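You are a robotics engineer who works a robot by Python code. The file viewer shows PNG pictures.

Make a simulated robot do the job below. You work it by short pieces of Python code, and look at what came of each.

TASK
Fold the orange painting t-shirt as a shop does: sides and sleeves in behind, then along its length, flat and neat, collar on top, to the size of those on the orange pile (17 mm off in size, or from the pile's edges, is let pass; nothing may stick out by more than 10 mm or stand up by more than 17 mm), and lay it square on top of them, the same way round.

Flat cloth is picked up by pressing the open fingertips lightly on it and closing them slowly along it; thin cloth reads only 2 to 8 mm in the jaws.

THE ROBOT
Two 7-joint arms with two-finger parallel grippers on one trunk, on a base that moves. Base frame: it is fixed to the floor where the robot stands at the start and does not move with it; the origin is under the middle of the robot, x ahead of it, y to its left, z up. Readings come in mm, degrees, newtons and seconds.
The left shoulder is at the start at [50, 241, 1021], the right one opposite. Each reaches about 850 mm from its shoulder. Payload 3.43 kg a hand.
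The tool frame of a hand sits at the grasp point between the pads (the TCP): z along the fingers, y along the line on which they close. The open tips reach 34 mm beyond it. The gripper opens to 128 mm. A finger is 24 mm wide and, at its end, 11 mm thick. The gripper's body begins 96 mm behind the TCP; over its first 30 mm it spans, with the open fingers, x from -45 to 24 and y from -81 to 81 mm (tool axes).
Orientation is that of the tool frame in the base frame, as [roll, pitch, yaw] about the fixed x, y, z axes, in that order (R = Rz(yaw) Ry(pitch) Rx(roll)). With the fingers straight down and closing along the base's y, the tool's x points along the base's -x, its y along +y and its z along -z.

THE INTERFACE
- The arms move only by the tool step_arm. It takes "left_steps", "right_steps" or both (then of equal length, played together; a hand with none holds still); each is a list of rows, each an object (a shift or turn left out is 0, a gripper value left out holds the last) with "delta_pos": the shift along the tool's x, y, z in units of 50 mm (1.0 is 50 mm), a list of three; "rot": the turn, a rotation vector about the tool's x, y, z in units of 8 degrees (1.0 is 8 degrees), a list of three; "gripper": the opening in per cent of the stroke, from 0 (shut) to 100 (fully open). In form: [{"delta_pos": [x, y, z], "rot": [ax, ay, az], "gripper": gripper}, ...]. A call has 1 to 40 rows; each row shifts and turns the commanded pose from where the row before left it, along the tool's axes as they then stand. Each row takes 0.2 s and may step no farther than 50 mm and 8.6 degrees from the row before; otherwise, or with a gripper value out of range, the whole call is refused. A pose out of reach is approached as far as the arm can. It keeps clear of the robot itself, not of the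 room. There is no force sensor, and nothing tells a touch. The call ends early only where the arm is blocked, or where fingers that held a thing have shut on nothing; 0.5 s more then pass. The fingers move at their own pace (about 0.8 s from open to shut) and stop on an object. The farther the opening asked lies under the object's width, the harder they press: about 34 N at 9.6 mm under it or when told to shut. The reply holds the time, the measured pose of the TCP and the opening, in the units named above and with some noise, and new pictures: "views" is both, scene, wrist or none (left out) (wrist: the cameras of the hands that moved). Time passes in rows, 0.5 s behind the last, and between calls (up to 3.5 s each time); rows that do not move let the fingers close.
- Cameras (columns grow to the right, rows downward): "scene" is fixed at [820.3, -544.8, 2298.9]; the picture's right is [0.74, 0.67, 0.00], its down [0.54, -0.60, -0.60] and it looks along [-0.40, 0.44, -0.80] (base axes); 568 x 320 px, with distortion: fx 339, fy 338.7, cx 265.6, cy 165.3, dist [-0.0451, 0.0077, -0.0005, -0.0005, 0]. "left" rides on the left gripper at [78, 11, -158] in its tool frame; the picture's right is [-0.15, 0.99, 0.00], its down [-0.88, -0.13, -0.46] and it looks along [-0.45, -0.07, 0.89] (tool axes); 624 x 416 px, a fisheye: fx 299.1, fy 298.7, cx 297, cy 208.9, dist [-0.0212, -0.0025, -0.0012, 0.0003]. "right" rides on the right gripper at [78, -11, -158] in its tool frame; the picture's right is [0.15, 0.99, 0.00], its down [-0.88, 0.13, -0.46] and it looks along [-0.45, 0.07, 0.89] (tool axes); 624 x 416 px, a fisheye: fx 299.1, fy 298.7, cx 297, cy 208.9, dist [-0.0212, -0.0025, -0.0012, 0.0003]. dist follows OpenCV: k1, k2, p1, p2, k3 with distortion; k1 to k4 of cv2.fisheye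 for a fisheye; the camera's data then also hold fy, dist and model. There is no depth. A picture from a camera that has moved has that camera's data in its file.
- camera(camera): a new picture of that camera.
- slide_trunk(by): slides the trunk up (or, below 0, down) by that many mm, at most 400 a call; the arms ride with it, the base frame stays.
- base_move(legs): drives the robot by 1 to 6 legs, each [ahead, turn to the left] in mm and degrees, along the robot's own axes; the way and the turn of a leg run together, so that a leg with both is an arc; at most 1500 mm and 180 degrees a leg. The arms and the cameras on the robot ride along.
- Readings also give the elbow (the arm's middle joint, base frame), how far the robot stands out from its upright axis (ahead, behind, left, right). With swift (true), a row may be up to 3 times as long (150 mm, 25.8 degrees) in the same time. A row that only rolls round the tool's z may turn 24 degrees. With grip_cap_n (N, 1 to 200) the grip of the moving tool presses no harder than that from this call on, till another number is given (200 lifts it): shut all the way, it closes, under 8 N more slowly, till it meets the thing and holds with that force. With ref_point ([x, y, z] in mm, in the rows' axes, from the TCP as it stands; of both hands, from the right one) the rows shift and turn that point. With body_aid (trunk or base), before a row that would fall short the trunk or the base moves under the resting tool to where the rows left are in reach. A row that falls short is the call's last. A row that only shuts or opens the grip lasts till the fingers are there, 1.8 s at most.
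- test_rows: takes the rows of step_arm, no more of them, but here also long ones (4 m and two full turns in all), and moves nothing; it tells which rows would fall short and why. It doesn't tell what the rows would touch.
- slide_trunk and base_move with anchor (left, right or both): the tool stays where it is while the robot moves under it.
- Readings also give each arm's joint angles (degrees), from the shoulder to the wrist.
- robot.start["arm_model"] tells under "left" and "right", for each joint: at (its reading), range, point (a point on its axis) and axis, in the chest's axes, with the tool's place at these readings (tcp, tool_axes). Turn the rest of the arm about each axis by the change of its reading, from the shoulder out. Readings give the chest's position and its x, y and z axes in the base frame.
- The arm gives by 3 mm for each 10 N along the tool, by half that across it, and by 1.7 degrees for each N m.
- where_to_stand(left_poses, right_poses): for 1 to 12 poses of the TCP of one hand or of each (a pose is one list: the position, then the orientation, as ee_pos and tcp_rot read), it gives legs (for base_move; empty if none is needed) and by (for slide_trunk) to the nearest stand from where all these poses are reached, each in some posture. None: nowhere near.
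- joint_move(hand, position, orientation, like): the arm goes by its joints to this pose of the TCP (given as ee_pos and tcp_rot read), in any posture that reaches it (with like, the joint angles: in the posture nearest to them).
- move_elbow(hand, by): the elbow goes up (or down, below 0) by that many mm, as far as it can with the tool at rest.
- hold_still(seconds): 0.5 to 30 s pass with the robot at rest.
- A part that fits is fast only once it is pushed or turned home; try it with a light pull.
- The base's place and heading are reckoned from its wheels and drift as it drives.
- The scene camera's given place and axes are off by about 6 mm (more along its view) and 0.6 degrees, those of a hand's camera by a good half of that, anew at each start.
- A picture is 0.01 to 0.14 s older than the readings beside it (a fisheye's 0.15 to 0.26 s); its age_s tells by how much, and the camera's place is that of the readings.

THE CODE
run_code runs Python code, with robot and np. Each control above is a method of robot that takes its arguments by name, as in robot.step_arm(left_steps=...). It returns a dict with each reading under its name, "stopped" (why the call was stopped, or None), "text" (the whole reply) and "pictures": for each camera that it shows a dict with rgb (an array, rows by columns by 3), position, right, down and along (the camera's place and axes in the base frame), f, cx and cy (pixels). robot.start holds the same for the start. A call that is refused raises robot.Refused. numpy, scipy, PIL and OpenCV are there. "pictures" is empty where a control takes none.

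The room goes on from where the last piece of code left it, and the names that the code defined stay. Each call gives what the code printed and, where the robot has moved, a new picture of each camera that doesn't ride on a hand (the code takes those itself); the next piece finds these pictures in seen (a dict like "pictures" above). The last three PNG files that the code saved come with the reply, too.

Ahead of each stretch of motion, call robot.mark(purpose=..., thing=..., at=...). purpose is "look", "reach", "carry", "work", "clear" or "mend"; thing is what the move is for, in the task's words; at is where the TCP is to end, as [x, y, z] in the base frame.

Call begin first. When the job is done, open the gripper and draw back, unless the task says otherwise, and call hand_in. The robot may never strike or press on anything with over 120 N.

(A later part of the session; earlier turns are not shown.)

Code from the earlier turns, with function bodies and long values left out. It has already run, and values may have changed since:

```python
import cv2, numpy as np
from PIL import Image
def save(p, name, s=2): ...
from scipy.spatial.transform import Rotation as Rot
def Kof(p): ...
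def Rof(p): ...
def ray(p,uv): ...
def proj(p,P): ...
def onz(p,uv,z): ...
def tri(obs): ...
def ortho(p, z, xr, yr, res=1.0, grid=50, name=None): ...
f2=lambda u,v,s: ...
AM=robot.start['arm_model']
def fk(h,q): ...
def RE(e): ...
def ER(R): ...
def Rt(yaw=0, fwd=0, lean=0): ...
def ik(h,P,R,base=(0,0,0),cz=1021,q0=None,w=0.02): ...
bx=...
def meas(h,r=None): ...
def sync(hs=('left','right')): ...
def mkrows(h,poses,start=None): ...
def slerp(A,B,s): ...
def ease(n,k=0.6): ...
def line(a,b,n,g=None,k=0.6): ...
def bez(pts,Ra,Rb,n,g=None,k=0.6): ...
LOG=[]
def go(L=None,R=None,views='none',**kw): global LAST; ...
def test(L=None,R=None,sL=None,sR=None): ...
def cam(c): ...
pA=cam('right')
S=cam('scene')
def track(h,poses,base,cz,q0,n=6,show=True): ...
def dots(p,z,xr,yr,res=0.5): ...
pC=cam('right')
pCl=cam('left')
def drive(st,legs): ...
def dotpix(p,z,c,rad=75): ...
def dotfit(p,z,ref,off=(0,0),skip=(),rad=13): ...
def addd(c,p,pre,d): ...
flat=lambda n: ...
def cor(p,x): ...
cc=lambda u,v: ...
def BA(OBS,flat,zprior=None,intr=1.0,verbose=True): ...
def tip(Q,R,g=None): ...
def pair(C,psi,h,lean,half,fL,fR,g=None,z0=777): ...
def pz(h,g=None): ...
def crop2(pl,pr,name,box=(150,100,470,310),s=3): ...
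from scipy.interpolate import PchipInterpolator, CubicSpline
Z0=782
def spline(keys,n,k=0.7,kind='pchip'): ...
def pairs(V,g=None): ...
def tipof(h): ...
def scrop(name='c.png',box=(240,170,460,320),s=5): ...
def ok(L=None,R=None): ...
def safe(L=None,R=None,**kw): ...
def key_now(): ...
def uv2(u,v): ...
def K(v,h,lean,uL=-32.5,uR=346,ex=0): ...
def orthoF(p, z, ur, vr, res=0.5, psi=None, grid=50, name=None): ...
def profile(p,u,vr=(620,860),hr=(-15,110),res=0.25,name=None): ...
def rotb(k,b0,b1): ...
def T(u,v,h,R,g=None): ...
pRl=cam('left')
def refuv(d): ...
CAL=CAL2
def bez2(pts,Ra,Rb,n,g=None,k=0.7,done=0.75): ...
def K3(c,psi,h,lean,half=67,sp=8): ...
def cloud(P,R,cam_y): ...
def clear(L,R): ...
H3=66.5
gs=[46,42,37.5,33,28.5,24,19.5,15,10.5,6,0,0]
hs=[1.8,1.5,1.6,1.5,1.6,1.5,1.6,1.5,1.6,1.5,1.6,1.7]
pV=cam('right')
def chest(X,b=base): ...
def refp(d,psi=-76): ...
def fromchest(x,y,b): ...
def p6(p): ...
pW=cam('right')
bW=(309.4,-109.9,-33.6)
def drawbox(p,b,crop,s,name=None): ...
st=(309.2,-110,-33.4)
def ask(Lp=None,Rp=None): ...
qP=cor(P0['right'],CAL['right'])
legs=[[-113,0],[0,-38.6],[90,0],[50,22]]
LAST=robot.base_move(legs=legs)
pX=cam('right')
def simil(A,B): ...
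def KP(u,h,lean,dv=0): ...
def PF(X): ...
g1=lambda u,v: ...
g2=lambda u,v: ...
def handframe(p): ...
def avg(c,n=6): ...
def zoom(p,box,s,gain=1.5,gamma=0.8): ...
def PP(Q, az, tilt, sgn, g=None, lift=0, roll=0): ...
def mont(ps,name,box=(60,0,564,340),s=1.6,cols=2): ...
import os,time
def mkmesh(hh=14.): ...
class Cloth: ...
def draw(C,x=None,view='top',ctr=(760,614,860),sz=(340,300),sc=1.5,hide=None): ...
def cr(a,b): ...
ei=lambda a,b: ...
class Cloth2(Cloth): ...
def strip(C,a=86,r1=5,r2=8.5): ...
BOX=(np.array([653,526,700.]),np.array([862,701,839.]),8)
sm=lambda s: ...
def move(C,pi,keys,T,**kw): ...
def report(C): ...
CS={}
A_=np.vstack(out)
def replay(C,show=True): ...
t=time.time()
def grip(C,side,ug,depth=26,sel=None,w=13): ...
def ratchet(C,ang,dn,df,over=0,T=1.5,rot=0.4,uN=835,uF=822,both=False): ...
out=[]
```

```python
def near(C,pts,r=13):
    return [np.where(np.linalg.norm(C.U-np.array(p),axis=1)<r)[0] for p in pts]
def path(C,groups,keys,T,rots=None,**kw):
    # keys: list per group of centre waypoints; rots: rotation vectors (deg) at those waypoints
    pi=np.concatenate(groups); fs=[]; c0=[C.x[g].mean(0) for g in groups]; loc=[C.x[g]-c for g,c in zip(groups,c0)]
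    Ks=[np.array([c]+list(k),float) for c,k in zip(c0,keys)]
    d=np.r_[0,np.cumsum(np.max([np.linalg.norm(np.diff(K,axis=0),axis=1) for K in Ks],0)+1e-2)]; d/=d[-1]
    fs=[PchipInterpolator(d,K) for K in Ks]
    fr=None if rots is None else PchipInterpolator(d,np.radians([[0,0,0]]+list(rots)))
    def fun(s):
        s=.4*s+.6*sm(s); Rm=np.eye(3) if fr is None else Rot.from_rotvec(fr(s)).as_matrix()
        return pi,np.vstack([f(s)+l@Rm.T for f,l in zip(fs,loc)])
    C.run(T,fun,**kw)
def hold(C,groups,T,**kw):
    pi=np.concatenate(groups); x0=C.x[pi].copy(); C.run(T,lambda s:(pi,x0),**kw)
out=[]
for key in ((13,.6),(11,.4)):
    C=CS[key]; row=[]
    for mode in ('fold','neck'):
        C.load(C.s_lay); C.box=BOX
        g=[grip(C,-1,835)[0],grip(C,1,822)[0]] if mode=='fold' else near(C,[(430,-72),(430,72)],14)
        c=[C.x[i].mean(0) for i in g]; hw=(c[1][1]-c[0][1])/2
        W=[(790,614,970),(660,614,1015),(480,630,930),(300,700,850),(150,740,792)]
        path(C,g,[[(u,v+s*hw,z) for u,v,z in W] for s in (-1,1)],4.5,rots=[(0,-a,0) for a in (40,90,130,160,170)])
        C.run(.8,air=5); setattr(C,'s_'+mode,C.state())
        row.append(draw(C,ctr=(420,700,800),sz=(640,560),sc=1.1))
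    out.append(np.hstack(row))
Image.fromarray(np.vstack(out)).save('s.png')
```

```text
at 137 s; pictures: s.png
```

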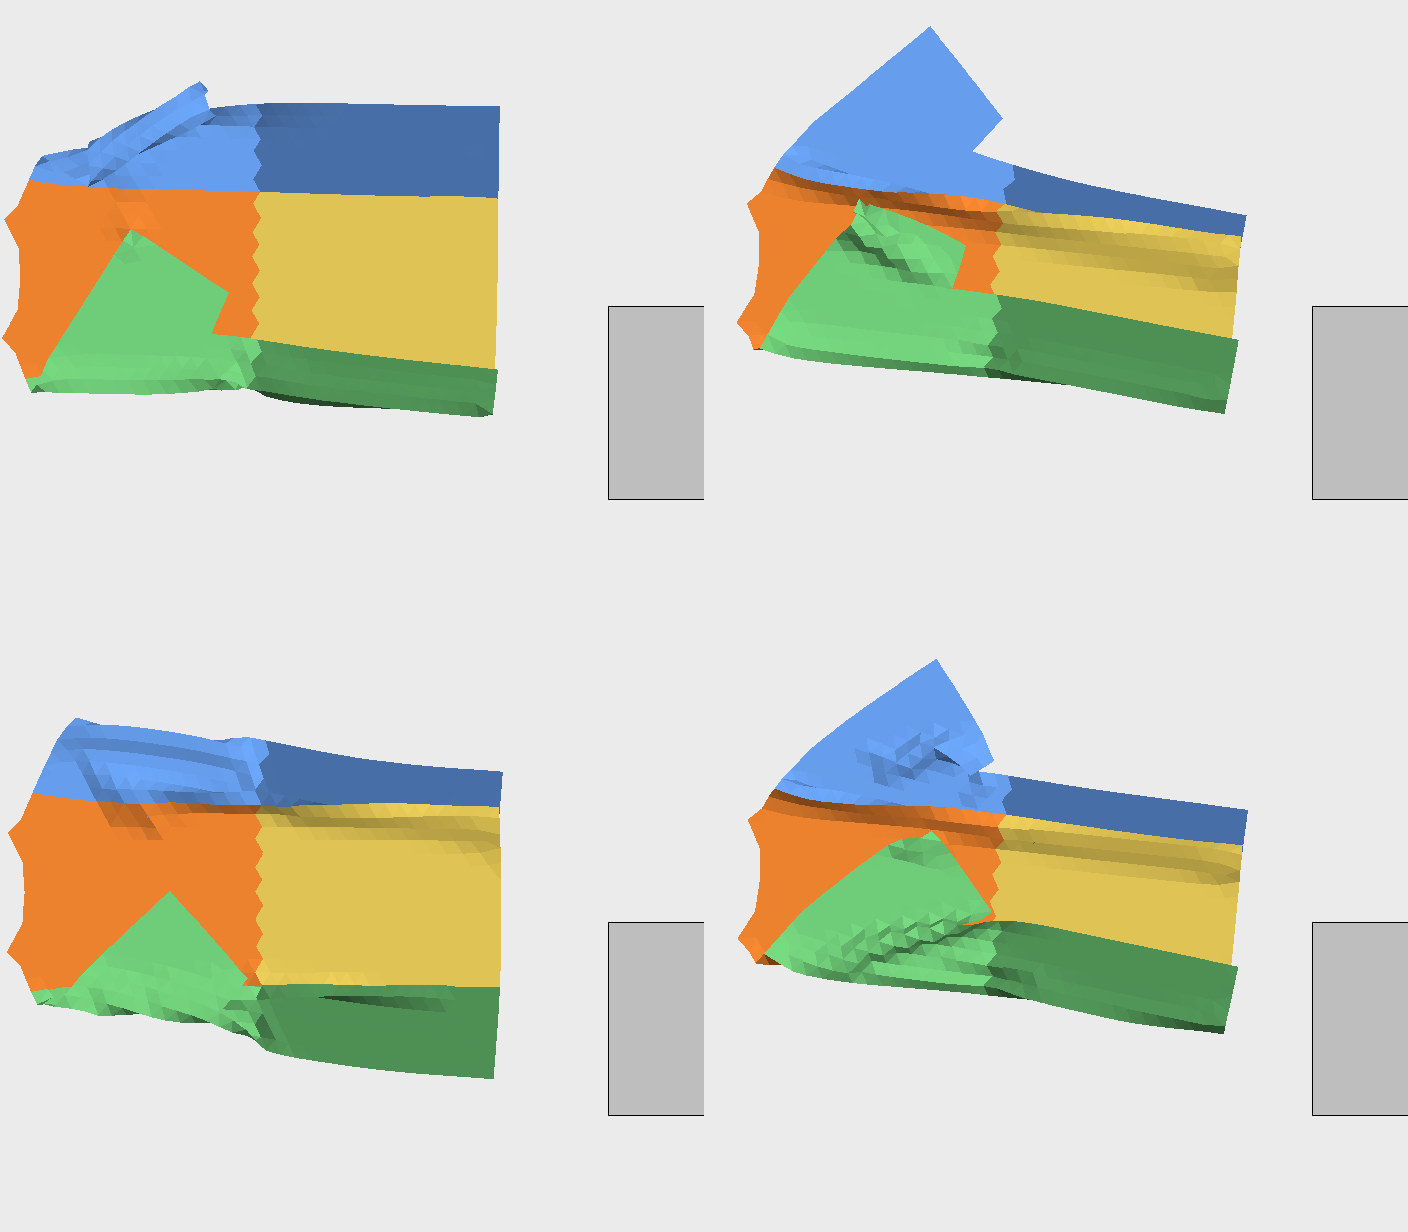

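```python
def reset(C,x):
    C.x=x.copy(); C.v[:]=0; C.th0[:]=0; C.fm[:]=0; C.fg[:]=0
def under(C,p,r=13,sel=None):
    k=np.linalg.norm(C.x[:,:2]-np.array(p[:2]),axis=1)<r
    return np.where(k if sel is None else k&sel)[0]
def views(C): return np.hstack([draw(C,sc=1.1),draw(C,view='bot',hide=C.Uc[:,0]<222,sc=1.1),draw(C,view='end',sz=(260,300),sc=1.1),draw(C,view='near',sz=(320,300),sc=1.1)])
def fdstrip(C,u_hem=600):
    x=strip(C,85); x[:,2]=22-x[:,2]; x[:,0]=-x[:,0]; C.box=BOX; reset(C,x+[u_hem,614,781]); C.run(.6,air=10)
def D1(C):
    fdstrip(C,600); g=[under(C,(592,614+s*67)) for s in (-1,1)]
    W=[(560,880),(480,935),(380,950),(270,900),(205,830),(178,806)]
    path(C,g,[[(u,614+s*67,z) for u,z in W] for s in (-1,1)],3,rots=[(0,-a,0) for a in (40,70,100,135,160,175)]); C.run(.6,air=5)
    im=draw(C,ctr=(270,614,800),sc=1.1)
    g=[under(C,(190,614+s*67),15) for s in (-1,1)]
    W=[(215,890),(300,970),(400,1040),(560,1060),(640,1040),(700,1010),(790,935),(845,860)]
    path(C,g,[[(u,614+s*67,z) for u,z in W] for s in (-1,1)],5,rots=[(0,a,0) for a in (35,60,80,90,90,105,140,175)]); C.run(.8,air=5); report(C)
    return np.hstack([im,views(C)])
def D2(C):
    fdstrip(C,600); g=[under(C,(592,614+s*67)) for s in (-1,1)]
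    W=[(610,850),(680,880),(780,875),(850,850)]
    path(C,g,[[(u,614+s*67,z) for u,z in W] for s in (-1,1)],2.5); C.run(.6,air=5)
    im=draw(C,ctr=(700,614,800),sc=1.1); ug=C.x[(abs(abs(C.U[:,1])-75)<6),0].min()+12
    g=[under(C,(ug,614+s*70)) for s in (-1,1)]
    W=[(ug+10,870),(540,985),(660,1035),(780,985),(835,910),(848,858)]
    path(C,g,[[(u,614+s*70,z) for u,z in W] for s in (-1,1)],3.5,rots=[(0,a,0) for a in (20,55,90,130,160,175)]); C.run(.8,air=5); report(C)
    return np.hstack([im,views(C)])
def D3(C,hw):
    C.box=None; C.load(C.s_strip); d=C.U[:,0]-224; pi=np.where((abs(d)<8)&(abs(abs(C.x[:,1]-614)-hw)<13))[0]
    move(C,pi,[[0,0,250]],2.0); move(C,pi,[[0,0,0]],.6,air=5); im=draw(C,view='bot',ctr=(984,614,900),sc=1.1)
    C.box=BOX; c0=C.x[pi].mean(0)
    move(C,pi,[np.array(k)-c0 for k in ([1010,614,1000],[960,614,930],[880,614,905],[760,614,880],[662,614,862])],4); C.run(.8,air=5); report(C)
    return np.hstack([im,views(C)])
C=CS[(13,.6)]
out=[D1(C),D2(C),D3(C,25)]
Image.fromarray(np.vstack(out)).save('s.png')
```

```text
collar half v 526.0 709.0 hem v 519.0 702.0 u 662.0 885.0 ztop med 861.0 max 879.0 at [777. 689. 877.]
collar half v 531.0 711.0 hem v 530.0 704.0 u 641.0 876.0 ztop med 864.0 max 885.0 at [752. 683. 883.]
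collar half v 519.0 705.0 hem v 510.0 713.0 u 656.0 879.0 ztop med 861.0 max 880.0 at [781. 673. 878.]
at 137 s; pictures: s.png
```

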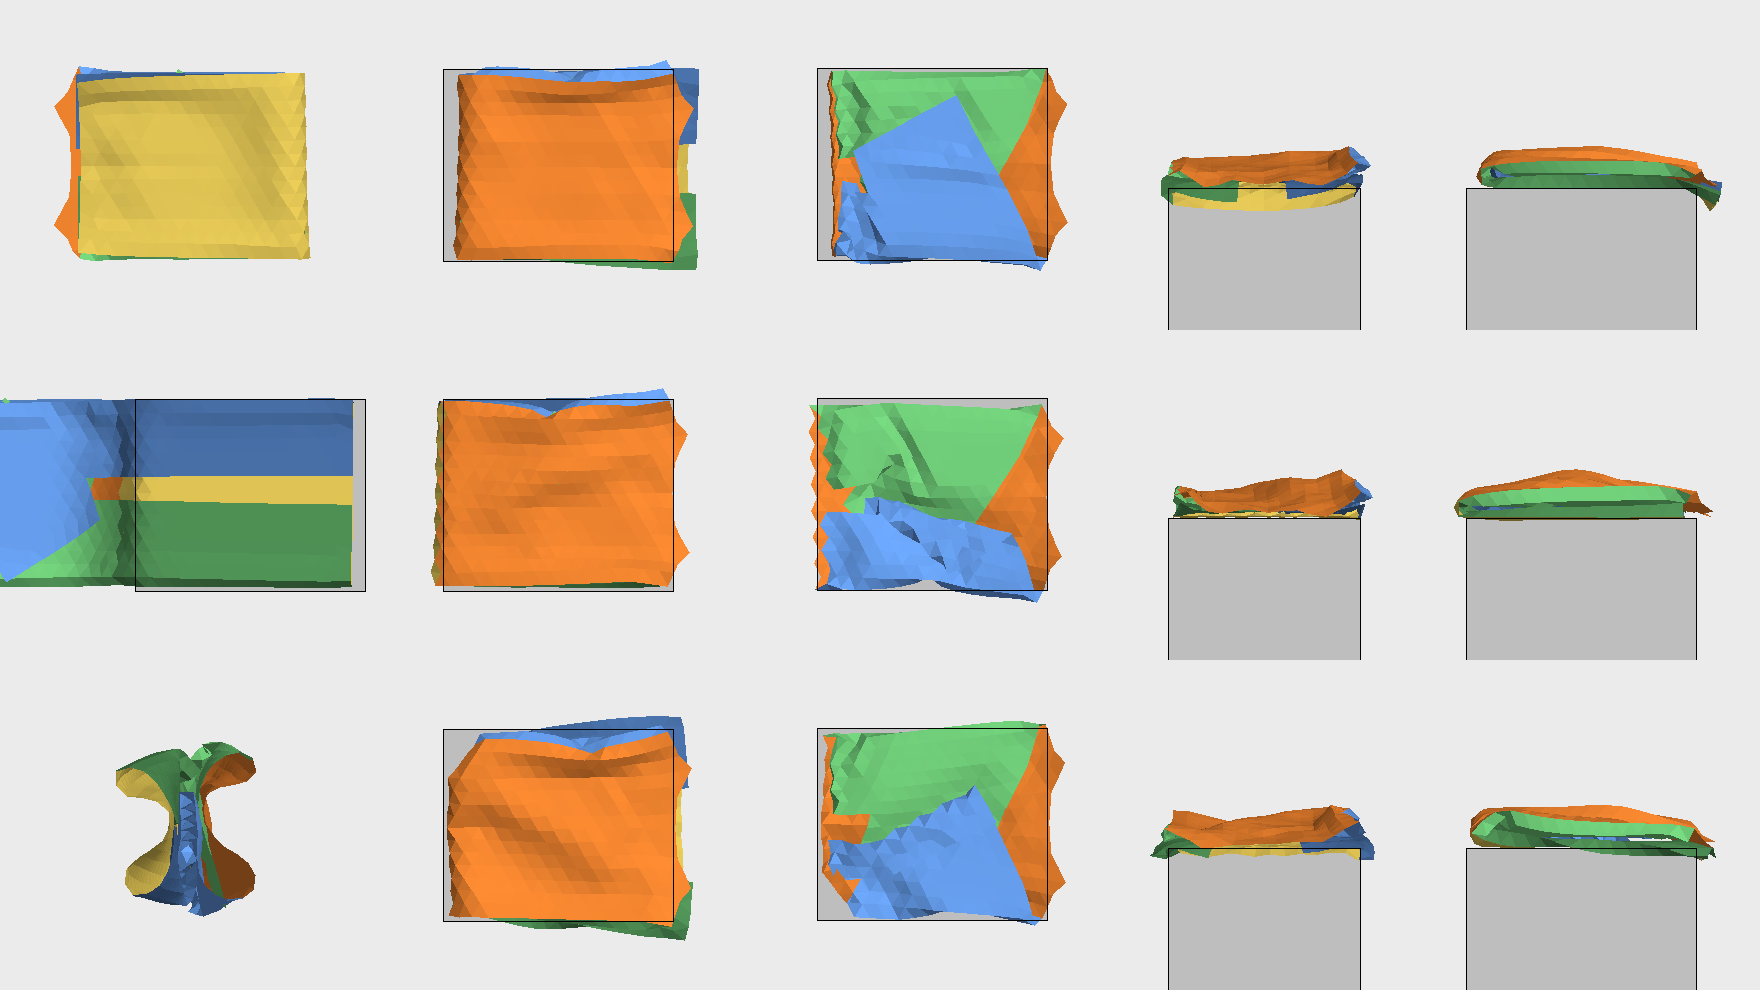

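```python
print(LAST['text'][:2500])
print('legs',legs,'st',st,'bW',bW,'bx',bx)
for i in (0,1,2,3,6,23,24,25,26):
    r=LOG[i]; print(i,r['t'],{k:v for k,v in r.items() if 'base' in k or 'stands' in k or 'chest pos' in k},r['stopped'])
for h in ('left','right'): print(h,AM[h]['range'])
a=ortho(cor(pRl,CAL['left']),780,(350,1250),(-950,450),1.1,100); b=ortho(cor(pV,CAL['right']),780,(350,1250),(-950,450),1.1,100)
Image.fromarray(np.vstack([a,b])).save('o.png')
```

```text
t: 136.8
left_ee_pos: [847.2, -487.5, 1035.2]
left_tcp_rot: [158.0, 7.3, 10.7]
left_finger_gap: 59.8
left_joint angles: [106.6, 41.7, -91.7, 69.6, 105.7, -81.0, -89.3]
left_elbow: [780.0, -114.0, 1182.0]
right_ee_pos: [670.8, -529.9, 1035.2]
right_tcp_rot: [157.5, -7.4, 16.7]
right_finger_gap: 60.5
right_joint angles: [111.7, -5.6, -92.8, 67.9, -91.4, 89.4, 8.2]
right_elbow: [337.0, -556.0, 1225.0]
left joints allow a turn about the tool's z of: [80.0, -280.0]
right joints allow a turn about the tool's z of: [160.0, -180.0]
trunk travel left (down, up): [-284.0, 117.0]
robot x, y, heading: [268.8, -176.6, -49.8]
stands out: [660.0, 280.0, 490.0, 300.0]
chest position: [265.9, -176.8, 1112.5]
chest axes: [[0.6479, -0.7617, -0.0001], [0.7617, 0.6479, 0.0], [0.0, -0.0001, 1.0]]
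legs [[-113, 0], [0, -38.6], [90, 0], [50, 22]] st (309.2, -110, -33.4) bW (309.4, -109.9, -33.6) bx 310
0 2.5 {'stands out': [560.0, 280.0, 440.0, 600.0], 'chest position': [-0.0, 0.1, 1021.6]} None
1 7.6 {'stands out': [610.0, 280.0, 340.0, 330.0], 'chest position': [-0.1, 0.0, 1111.8]} None
2 14.2 {'stands out': [660.0, 280.0, 300.0, 300.0], 'chest position': [309.4, -109.9, 1111.2]} None
3 15.2 {'stands out': [660.0, 280.0, 300.0, 300.0], 'chest position': [308.4, -110.1, 1112.0]} None
6 35.5 {'stands out': [660.0, 280.0, 300.0, 300.0], 'chest position': [308.5, -110.0, 1111.7]} None
23 98.5 {'stands out': [630.0, 280.0, 290.0, 320.0], 'chest position': [308.7, -109.9, 1112.3]} None
24 102.1 {'stands out': [630.0, 280.0, 300.0, 390.0], 'chest position': [309.3, -110.1, 1111.7]} None
25 106.6 {'stands out': [610.0, 280.0, 470.0, 340.0], 'chest position': [309.3, -109.9, 1112.5]} None
26 126.0 {'stands out': [830.0, 280.0, 410.0, 300.0], 'chest position': [266.0, -176.9, 1112.8]} None
left [[-66.0, 170.0], [-23.0, 147.0], [-147.0, 147.0], [2.0, 144.0], [-164.0, 164.0], [-115.0, 115.0], [-172.0, 172.0]]
right [[-66.0, 170.0], [-23.0, 147.0], [-147.0, 147.0], [2.0, 144.0], [-164.0, 164.0], [-115.0, 115.0], [-172.0, 172.0]]
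at 137 s; pictures: o.png
```

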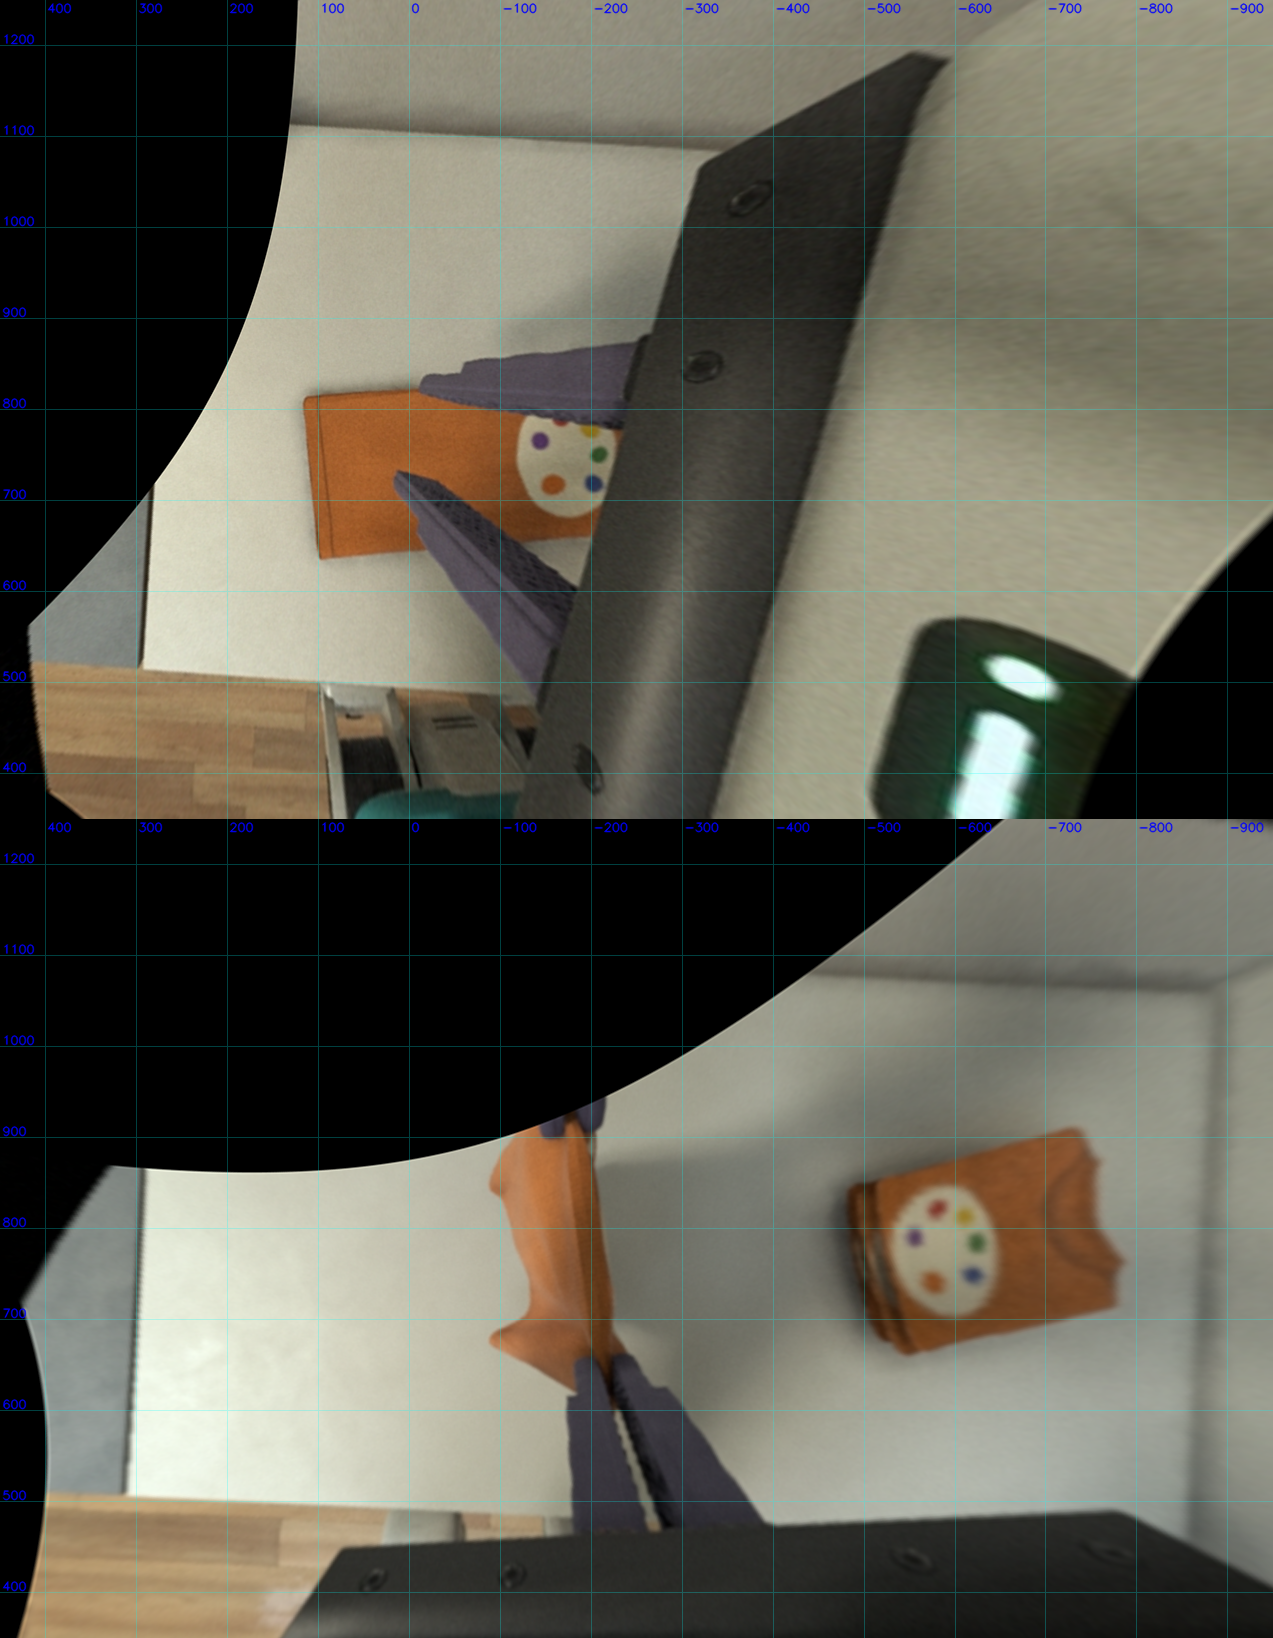

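```python
s_=cam('scene')
Image.fromarray(np.hstack([zoom(s_,(0,0,568,320),1.6,1.1),zoom(S,(0,0,568,320),1.6,1.1)])).save('s.png')
mont([qP,pA,pCl,pC,pW,pX],'m1.png',box=(0,0,624,416),s=1.4)
```

```text
at 137 s; pictures: s.png, m1.png
```

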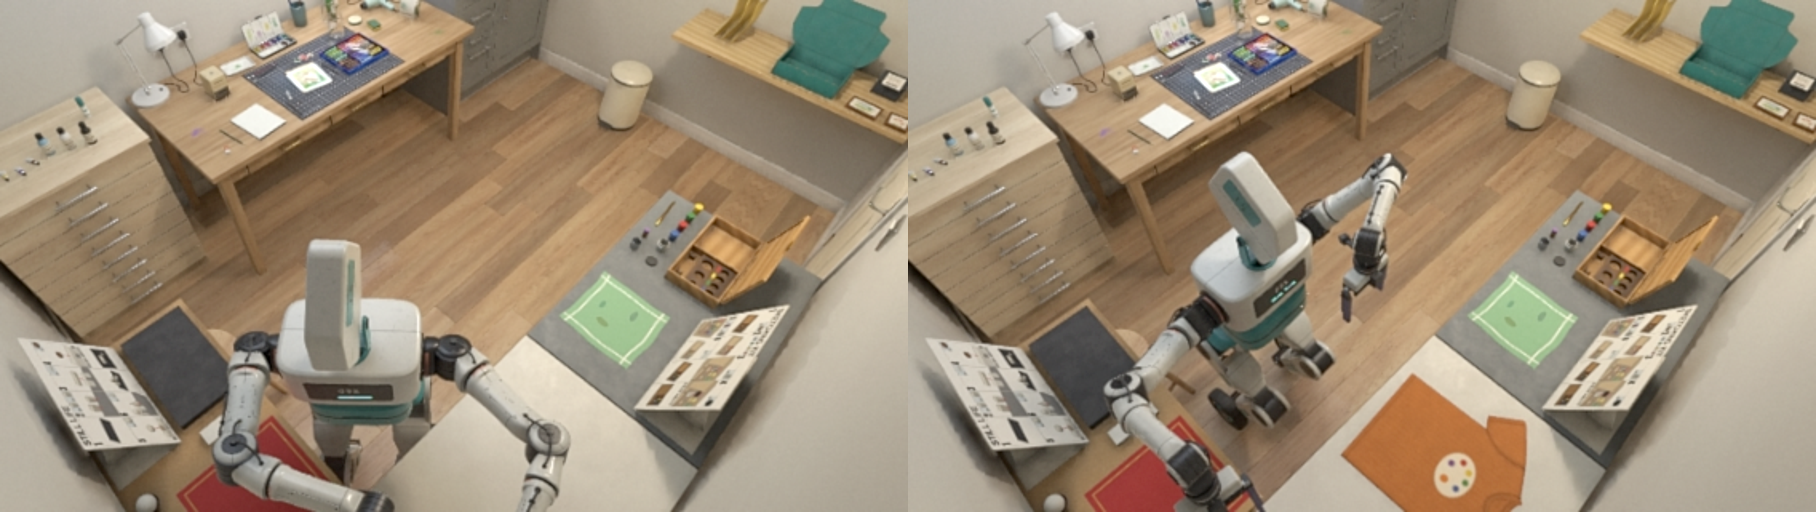

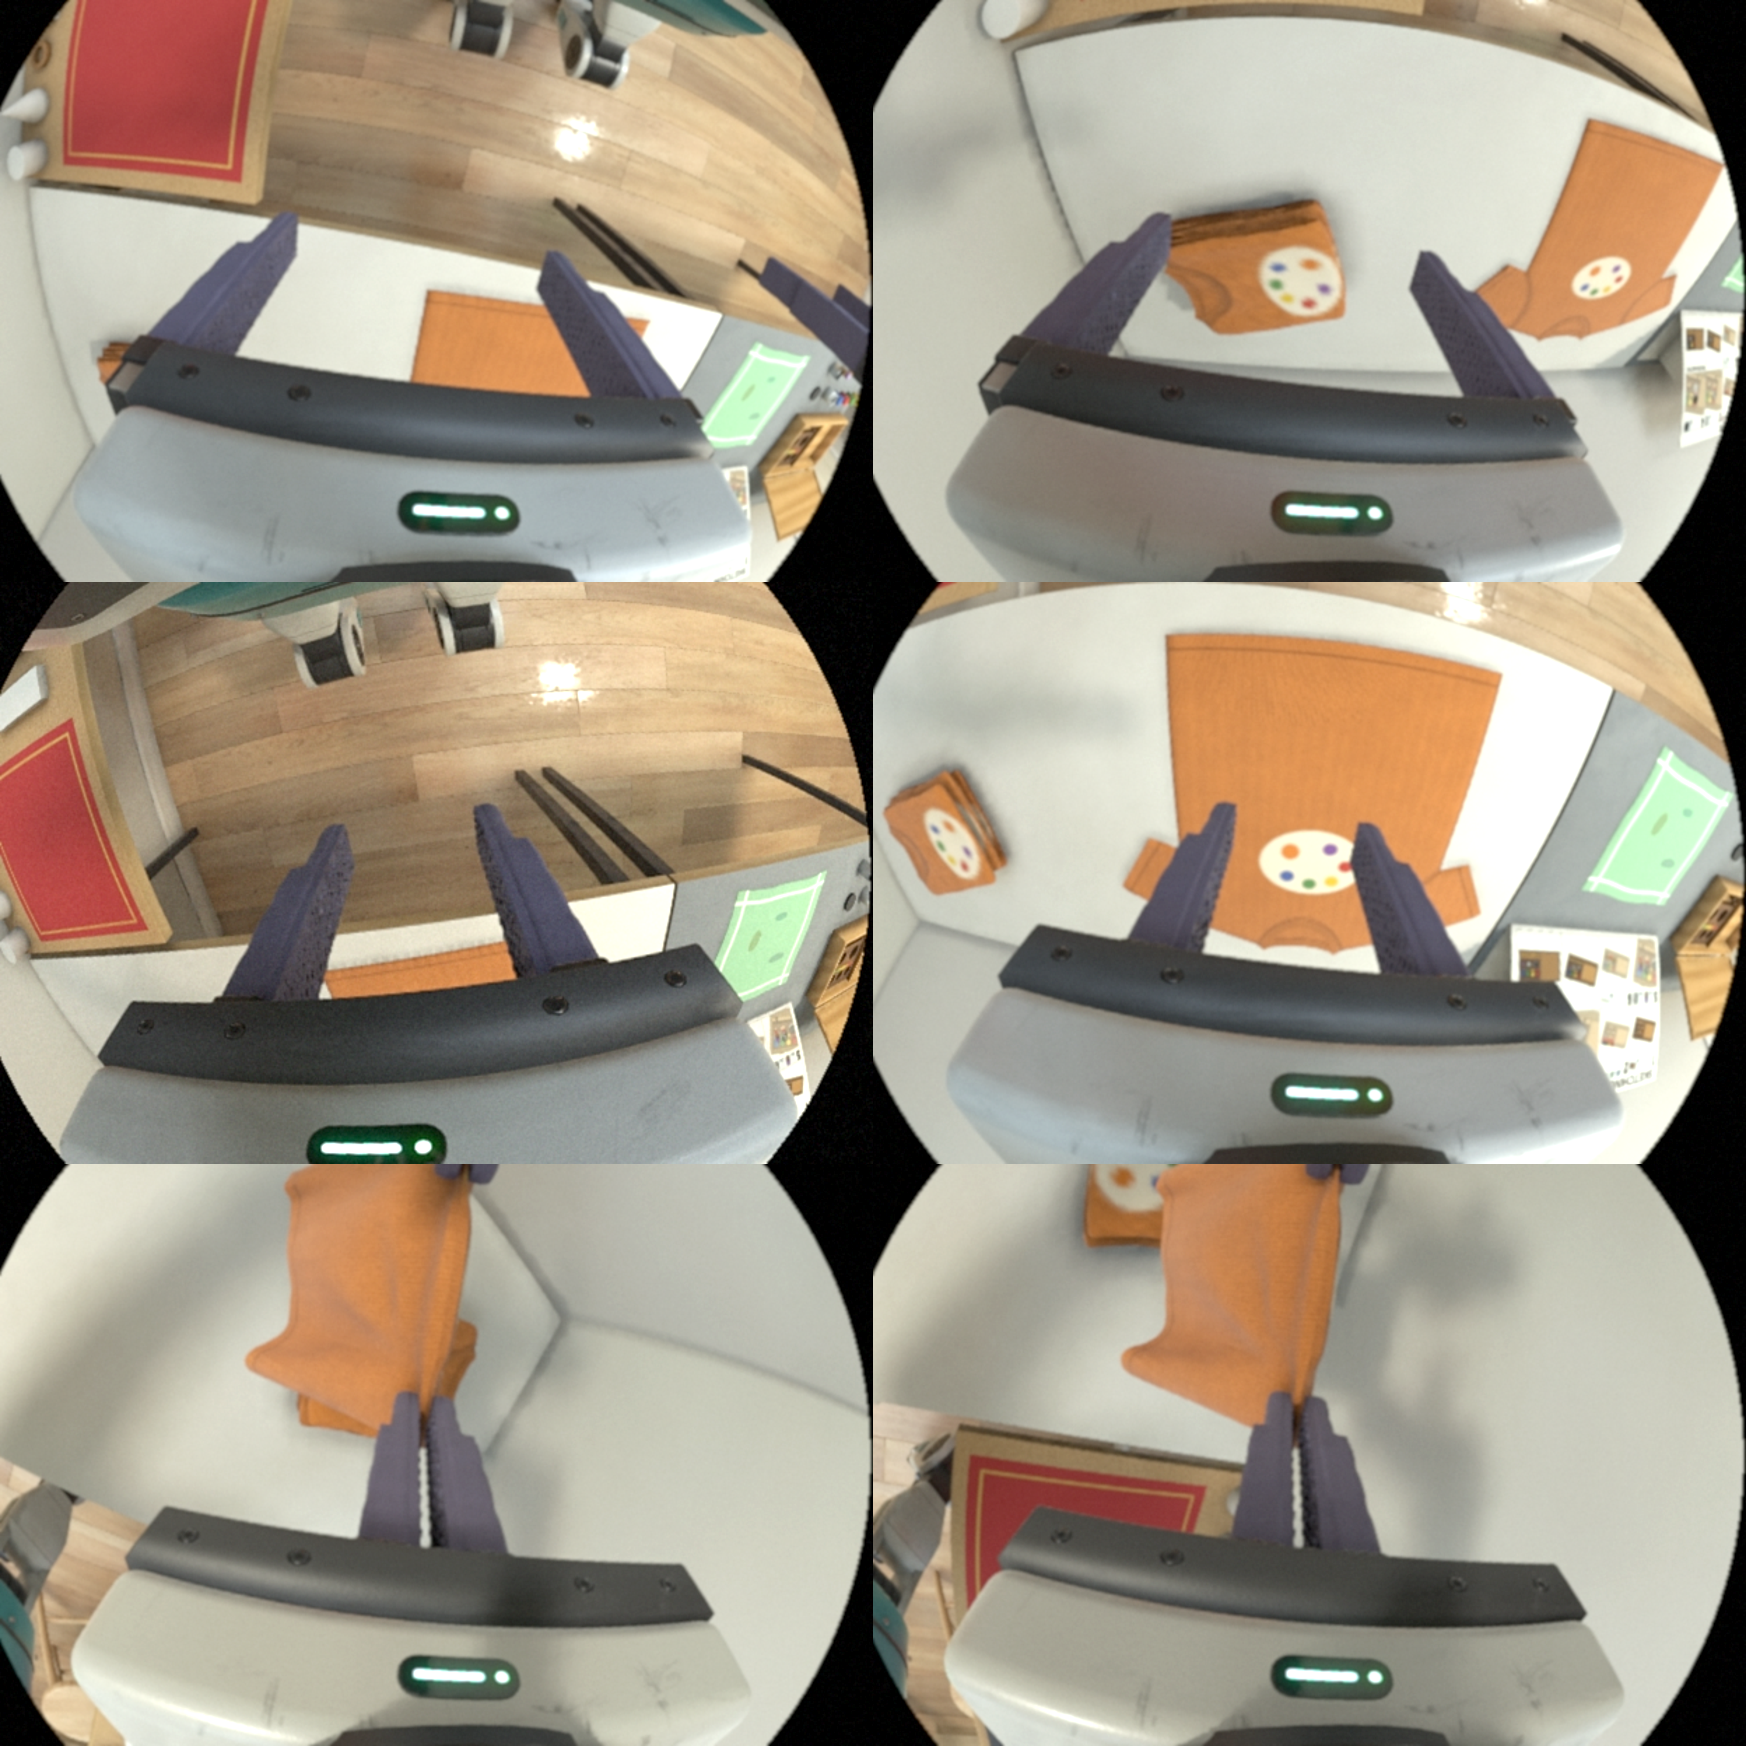

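```python
print('gs',gs,'hs',hs,'H3',H3,'Z0',Z0)
W2P=lambda x,y,z=0:PF(np.array([x,y,z],float))
def peel1(C,W,rolls,T=5):
    C.load(C.s_lay); C.box=BOX; g=[grip(C,-1,838)[0]]
    path(C,g,[W],T,rots=[(0,-a,0) for a in rolls]); hold(C,g,.5,air=5); C.gL=g[0]; C.s_peel=C.state()
    return draw(C,ctr=(380,640,800),sz=(700,480),sc=.85)
out=[]
for key in ((13,.6),(11,.4),(11,.8),(15,.5)):
    C=CS[key]; row=[]
    row.append(peel1(C,[(790,525,970),(660,528,1020),(480,535,930),(300,545,850),(100,555,805)],(40,90,130,160,175),4))
    row.append(peel1(C,[(790,525,980),(660,528,1100),(500,535,1230),(350,545,1150),(200,550,950),(100,555,805)],(40,80,90,100,130,175),5))
    out.append(np.hstack(row))
Image.fromarray(np.vstack(out)).save('s.png')
```

```text
gs [46, 42, 37.5, 33, 28.5, 24, 19.5, 15, 10.5, 6, 0, 0] hs [1.8, 1.5, 1.6, 1.5, 1.6, 1.5, 1.6, 1.5, 1.6, 1.5, 1.6, 1.7] H3 66.5 Z0 782
at 137 s; pictures: s.png
```

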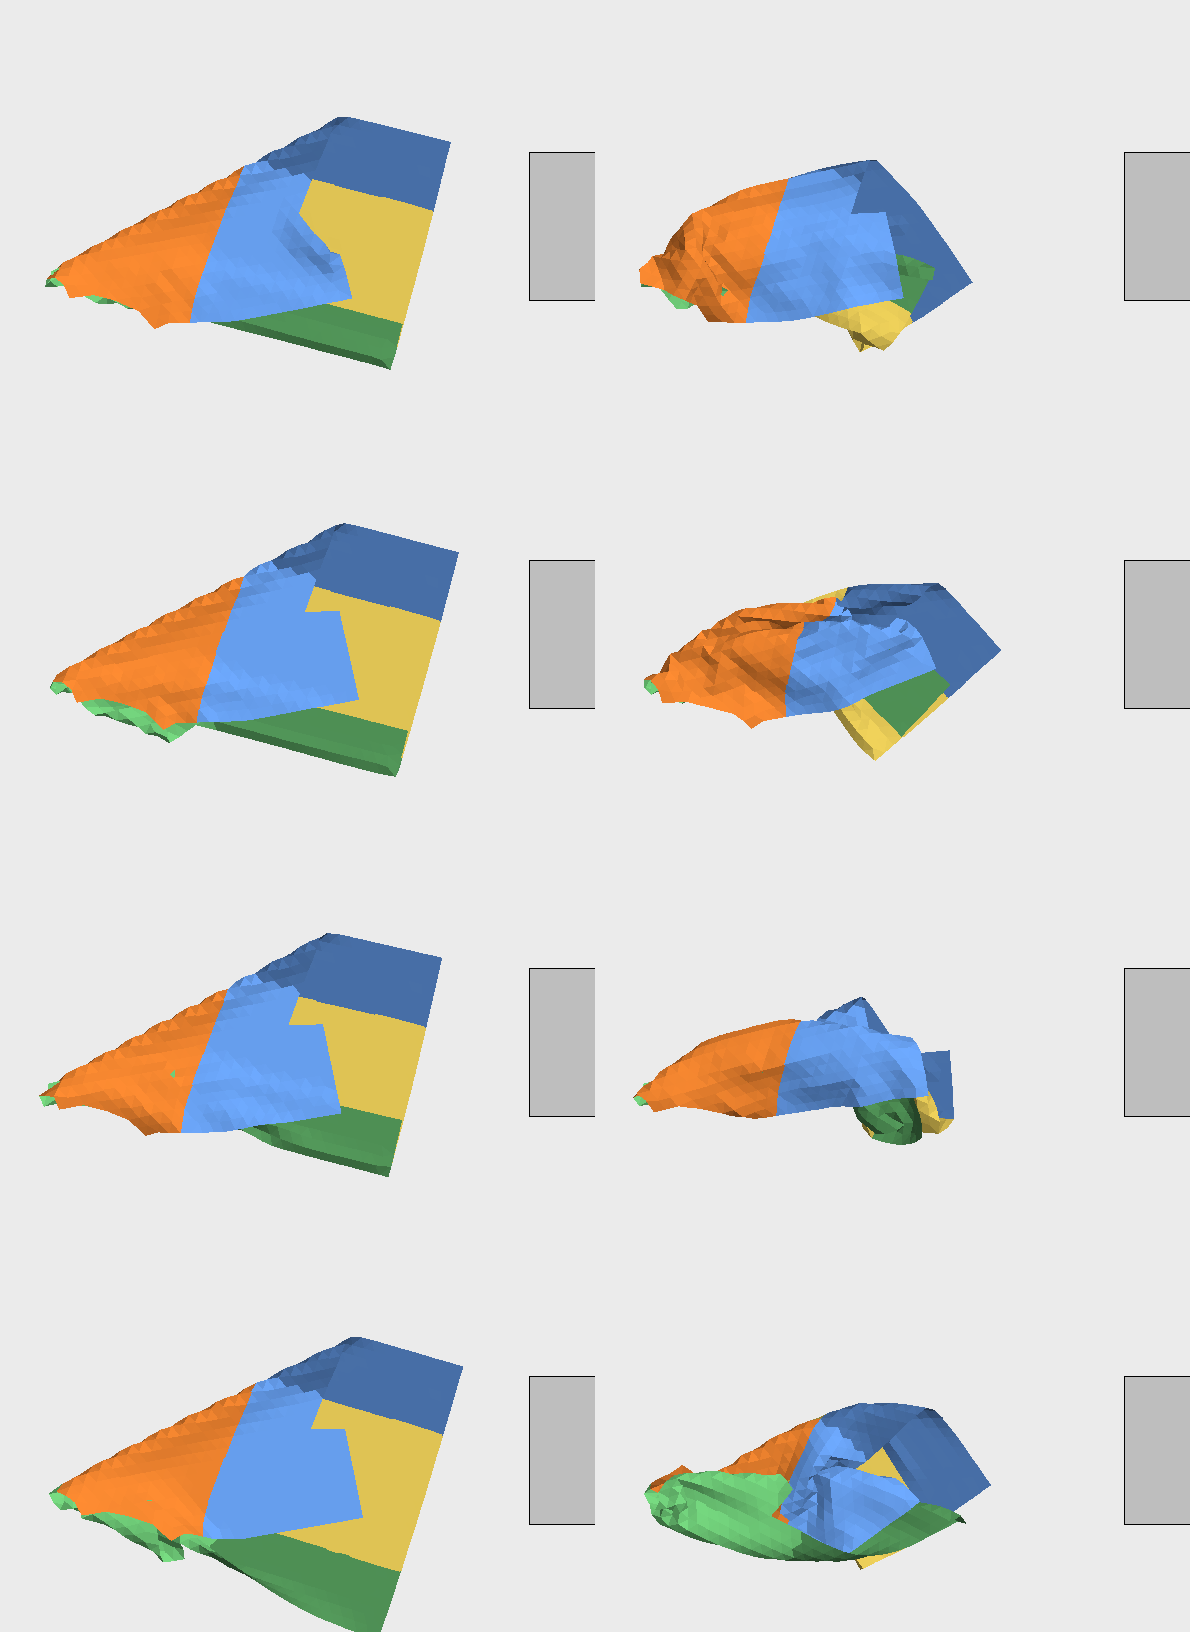

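```python
def peel2(C,W,rolls,T=4.5,spread=0):
    C.load(C.s_lay); C.box=BOX; g=[grip(C,-1,838)[0],grip(C,1,824)[0]]; c=[C.x[i].mean(0) for i in g]; hw=(c[1][1]-c[0][1])/2+spread
    path(C,g,[[(u,v+s*hw,z) for u,v,z in W] for s in (-1,1)],T,rots=[(0,-a,0) for a in rolls]); C.run(.7,air=5); C.s_peel=C.state()
    return draw(C,ctr=(380,640,800),sz=(620,440),sc=.9)
out=[]
for key in ((13,.6),(11,.4),(11,.8),(15,.5)):
    C=CS[key]; row=[]
    row.append(peel2(C,[(790,614,965),(660,614,1010),(480,618,930),(300,625,850),(120,630,800)],(40,90,130,160,170),4))
    row.append(peel2(C,[(800,614,900),(720,614,930),(600,614,900),(400,620,850),(120,630,800)],(40,90,140,160,170),4))
    row.append(peel2(C,[(790,614,975),(660,614,1100),(560,618,1240),(420,620,1180),(250,625,950),(120,630,800)],(40,80,90,100,130,170),5))
    out.append(np.hstack(row))
Image.fromarray(np.vstack(out)).save('s.png')
```

```text
at 137 s; pictures: s.png
```

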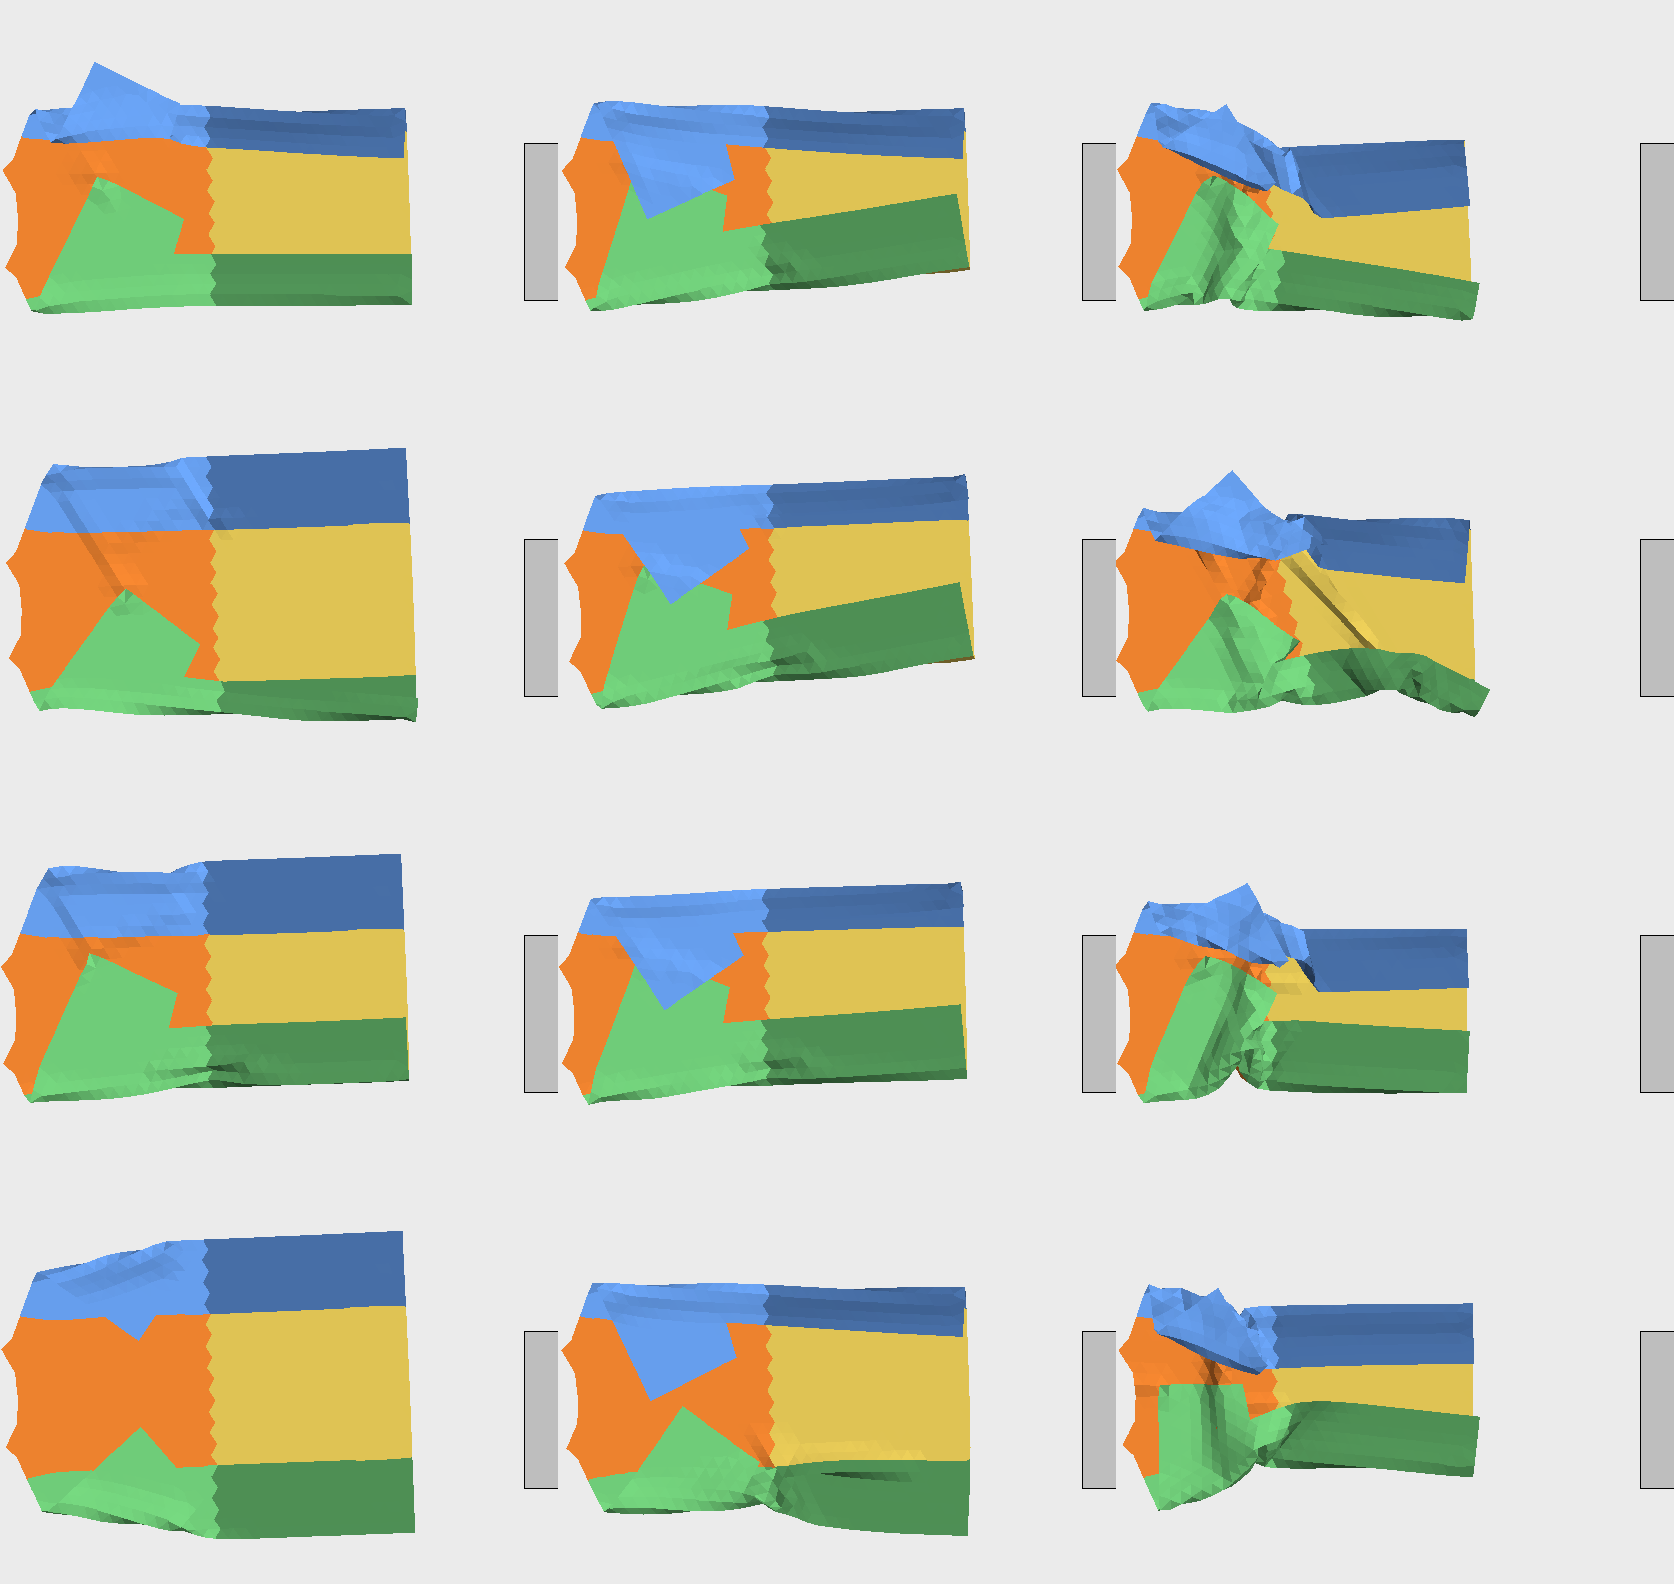

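```python
def gripN(C,ug,side=-1,depth=24,w=13):
    x=C.x; k=(abs(x[:,0]-ug)<w); ia=np.where(k)[0][(side*x[k,1]).argmax()]
    k&=np.linalg.norm(x[:,1:]-x[ia,1:],axis=1)<depth
    return np.where(k)[0]
def sideop(C,vc=630,a0=89):
    C.load(C.s_peel); C.box=None; ims=[]
    us=C.x[(abs(C.U[:,1]+100)<8),0].min()+16; uh=C.x[(C.U[:,0]<1)&(C.U[:,1]<-60),0].mean()-11
    g=[gripN(C,us),gripN(C,uh)]; c=[C.x[i].mean(0) for i in g]; am=[-C.U[i,1].mean() for i in g]; print('apex',np.round(am))
    keys=[]
    for ci,a in zip(c,am):
        e=a-106; vf=vc-(2*a0-a-14)
        keys.append([(ci[0],v,780+z) for v,z in ((vc-60,110+e/2),(vc+80,280+e),(vc+280,400+e),(vc+290,385+e),(vc+170,280+e),(vc+75,185+e),(vc+98,160+e),(vf+65,80),(vf,22))])
    path(C,g,keys,7,rots=[(-a,0,0) for a in (50,85,90,90,80,90,90,65,40)]); hold(C,g,.3); ims.append(draw(C,ctr=(330,700,800),sz=(500,420),sc=.8))
    C.run(.8,air=5); ims.append(draw(C,ctr=(330,700,800),sz=(500,420),sc=.8)); C.s_u6=C.state(); edges(C)
    return ims
def edges(C):
    x,U=C.x,C.U; cl=abs(U[:,1])<4; p=np.polyfit(x[cl,0],x[cl,1],1); d=x[:,1]-np.polyval(p,x[:,0]); o=[]
    for xx in (8,120,230,340,410): k=abs(U[:,0]-xx)<12; o.append((int(d[k].min()),int(d[k].max())))
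    print('centre',np.polyval(p,[120,560]).round(),o,'zmax',(x[:,2].max()-780).round()); return p
def farfold(C,a0=89,pt=(332,246)):
    p=edges(C); g=near(C,[pt,(10,155)],13); c=[C.x[i].mean(0) for i in g]; keys=[]
    for ci,i in zip(c,g):
        s_=C.U[i,1].mean(); vc=np.polyval(p,ci[0]); r=s_-a0; vf=vc+a0
        keys.append([(ci[0],vf+r*np.cos(np.radians(t))*k+(6 if t>120 else 0),783+r*np.sin(np.radians(t))*k+h) for t,k,h in ((30,.95,0),(60,.92,0),(90,.9,4),(125,.88,8),(155,.93,12),(180,1,18))])
    path(C,g,keys,3,rots=[(a,0,0) for a in (45,80,100,120,135,140)]); hold(C,g,.2); C.run(.8,air=5); edges(C); C.s_ff=C.state()
    return [draw(C,ctr=(330,700,800),sz=(500,420),sc=.8)]
out=[]
for key in ((13,.6),(11,.4),(11,.8)):
    C=CS[key]; im=peel2(C,[(800,614,900),(720,614,930),(600,614,900),(400,620,850),(120,630,800)],(40,90,140,160,170),4)
    ims=[draw(C,ctr=(330,700,800),sz=(500,420),sc=.8)]+sideop(C)+farfold(C); out.append(np.hstack(ims))
Image.fromarray(np.vstack(out)).save('s.png')
```

```text
apex [109.  76.]
centre [656. 594.] [(-69, 171), (-76, 166), (-85, 161), (-95, 247), (-98, 133)] zmax 31.0
centre [656. 594.] [(-69, 171), (-76, 166), (-85, 161), (-95, 247), (-98, 133)] zmax 31.0
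centre [655. 594.] [(-70, 91), (-76, 85), (-85, 84), (-101, 75), (-98, 72)] zmax 19.0
apex [112.  76.]
centre [664. 594.] [(-68, 172), (-78, 167), (-85, 162), (-96, 247), (-97, 132)] zmax 27.0
centre [664. 594.] [(-68, 172), (-78, 167), (-85, 162), (-96, 247), (-97, 132)] zmax 27.0
centre [666. 594.] [(-70, 86), (-78, 85), (-86, 85), (-100, 76), (-98, 75)] zmax 21.0
apex [103.  88.]
centre [635. 622.] [(-83, 133), (-84, 156), (-83, 166), (-84, 261), (-87, 152)] zmax 29.0
centre [635. 622.] [(-83, 133), (-84, 156), (-83, 166), (-84, 261), (-87, 152)] zmax 29.0
centre [635. 622.] [(-83, 84), (-84, 84), (-83, 84), (-84, 84), (-87, 85)] zmax 31.0
at 137 s; pictures: s.png
```

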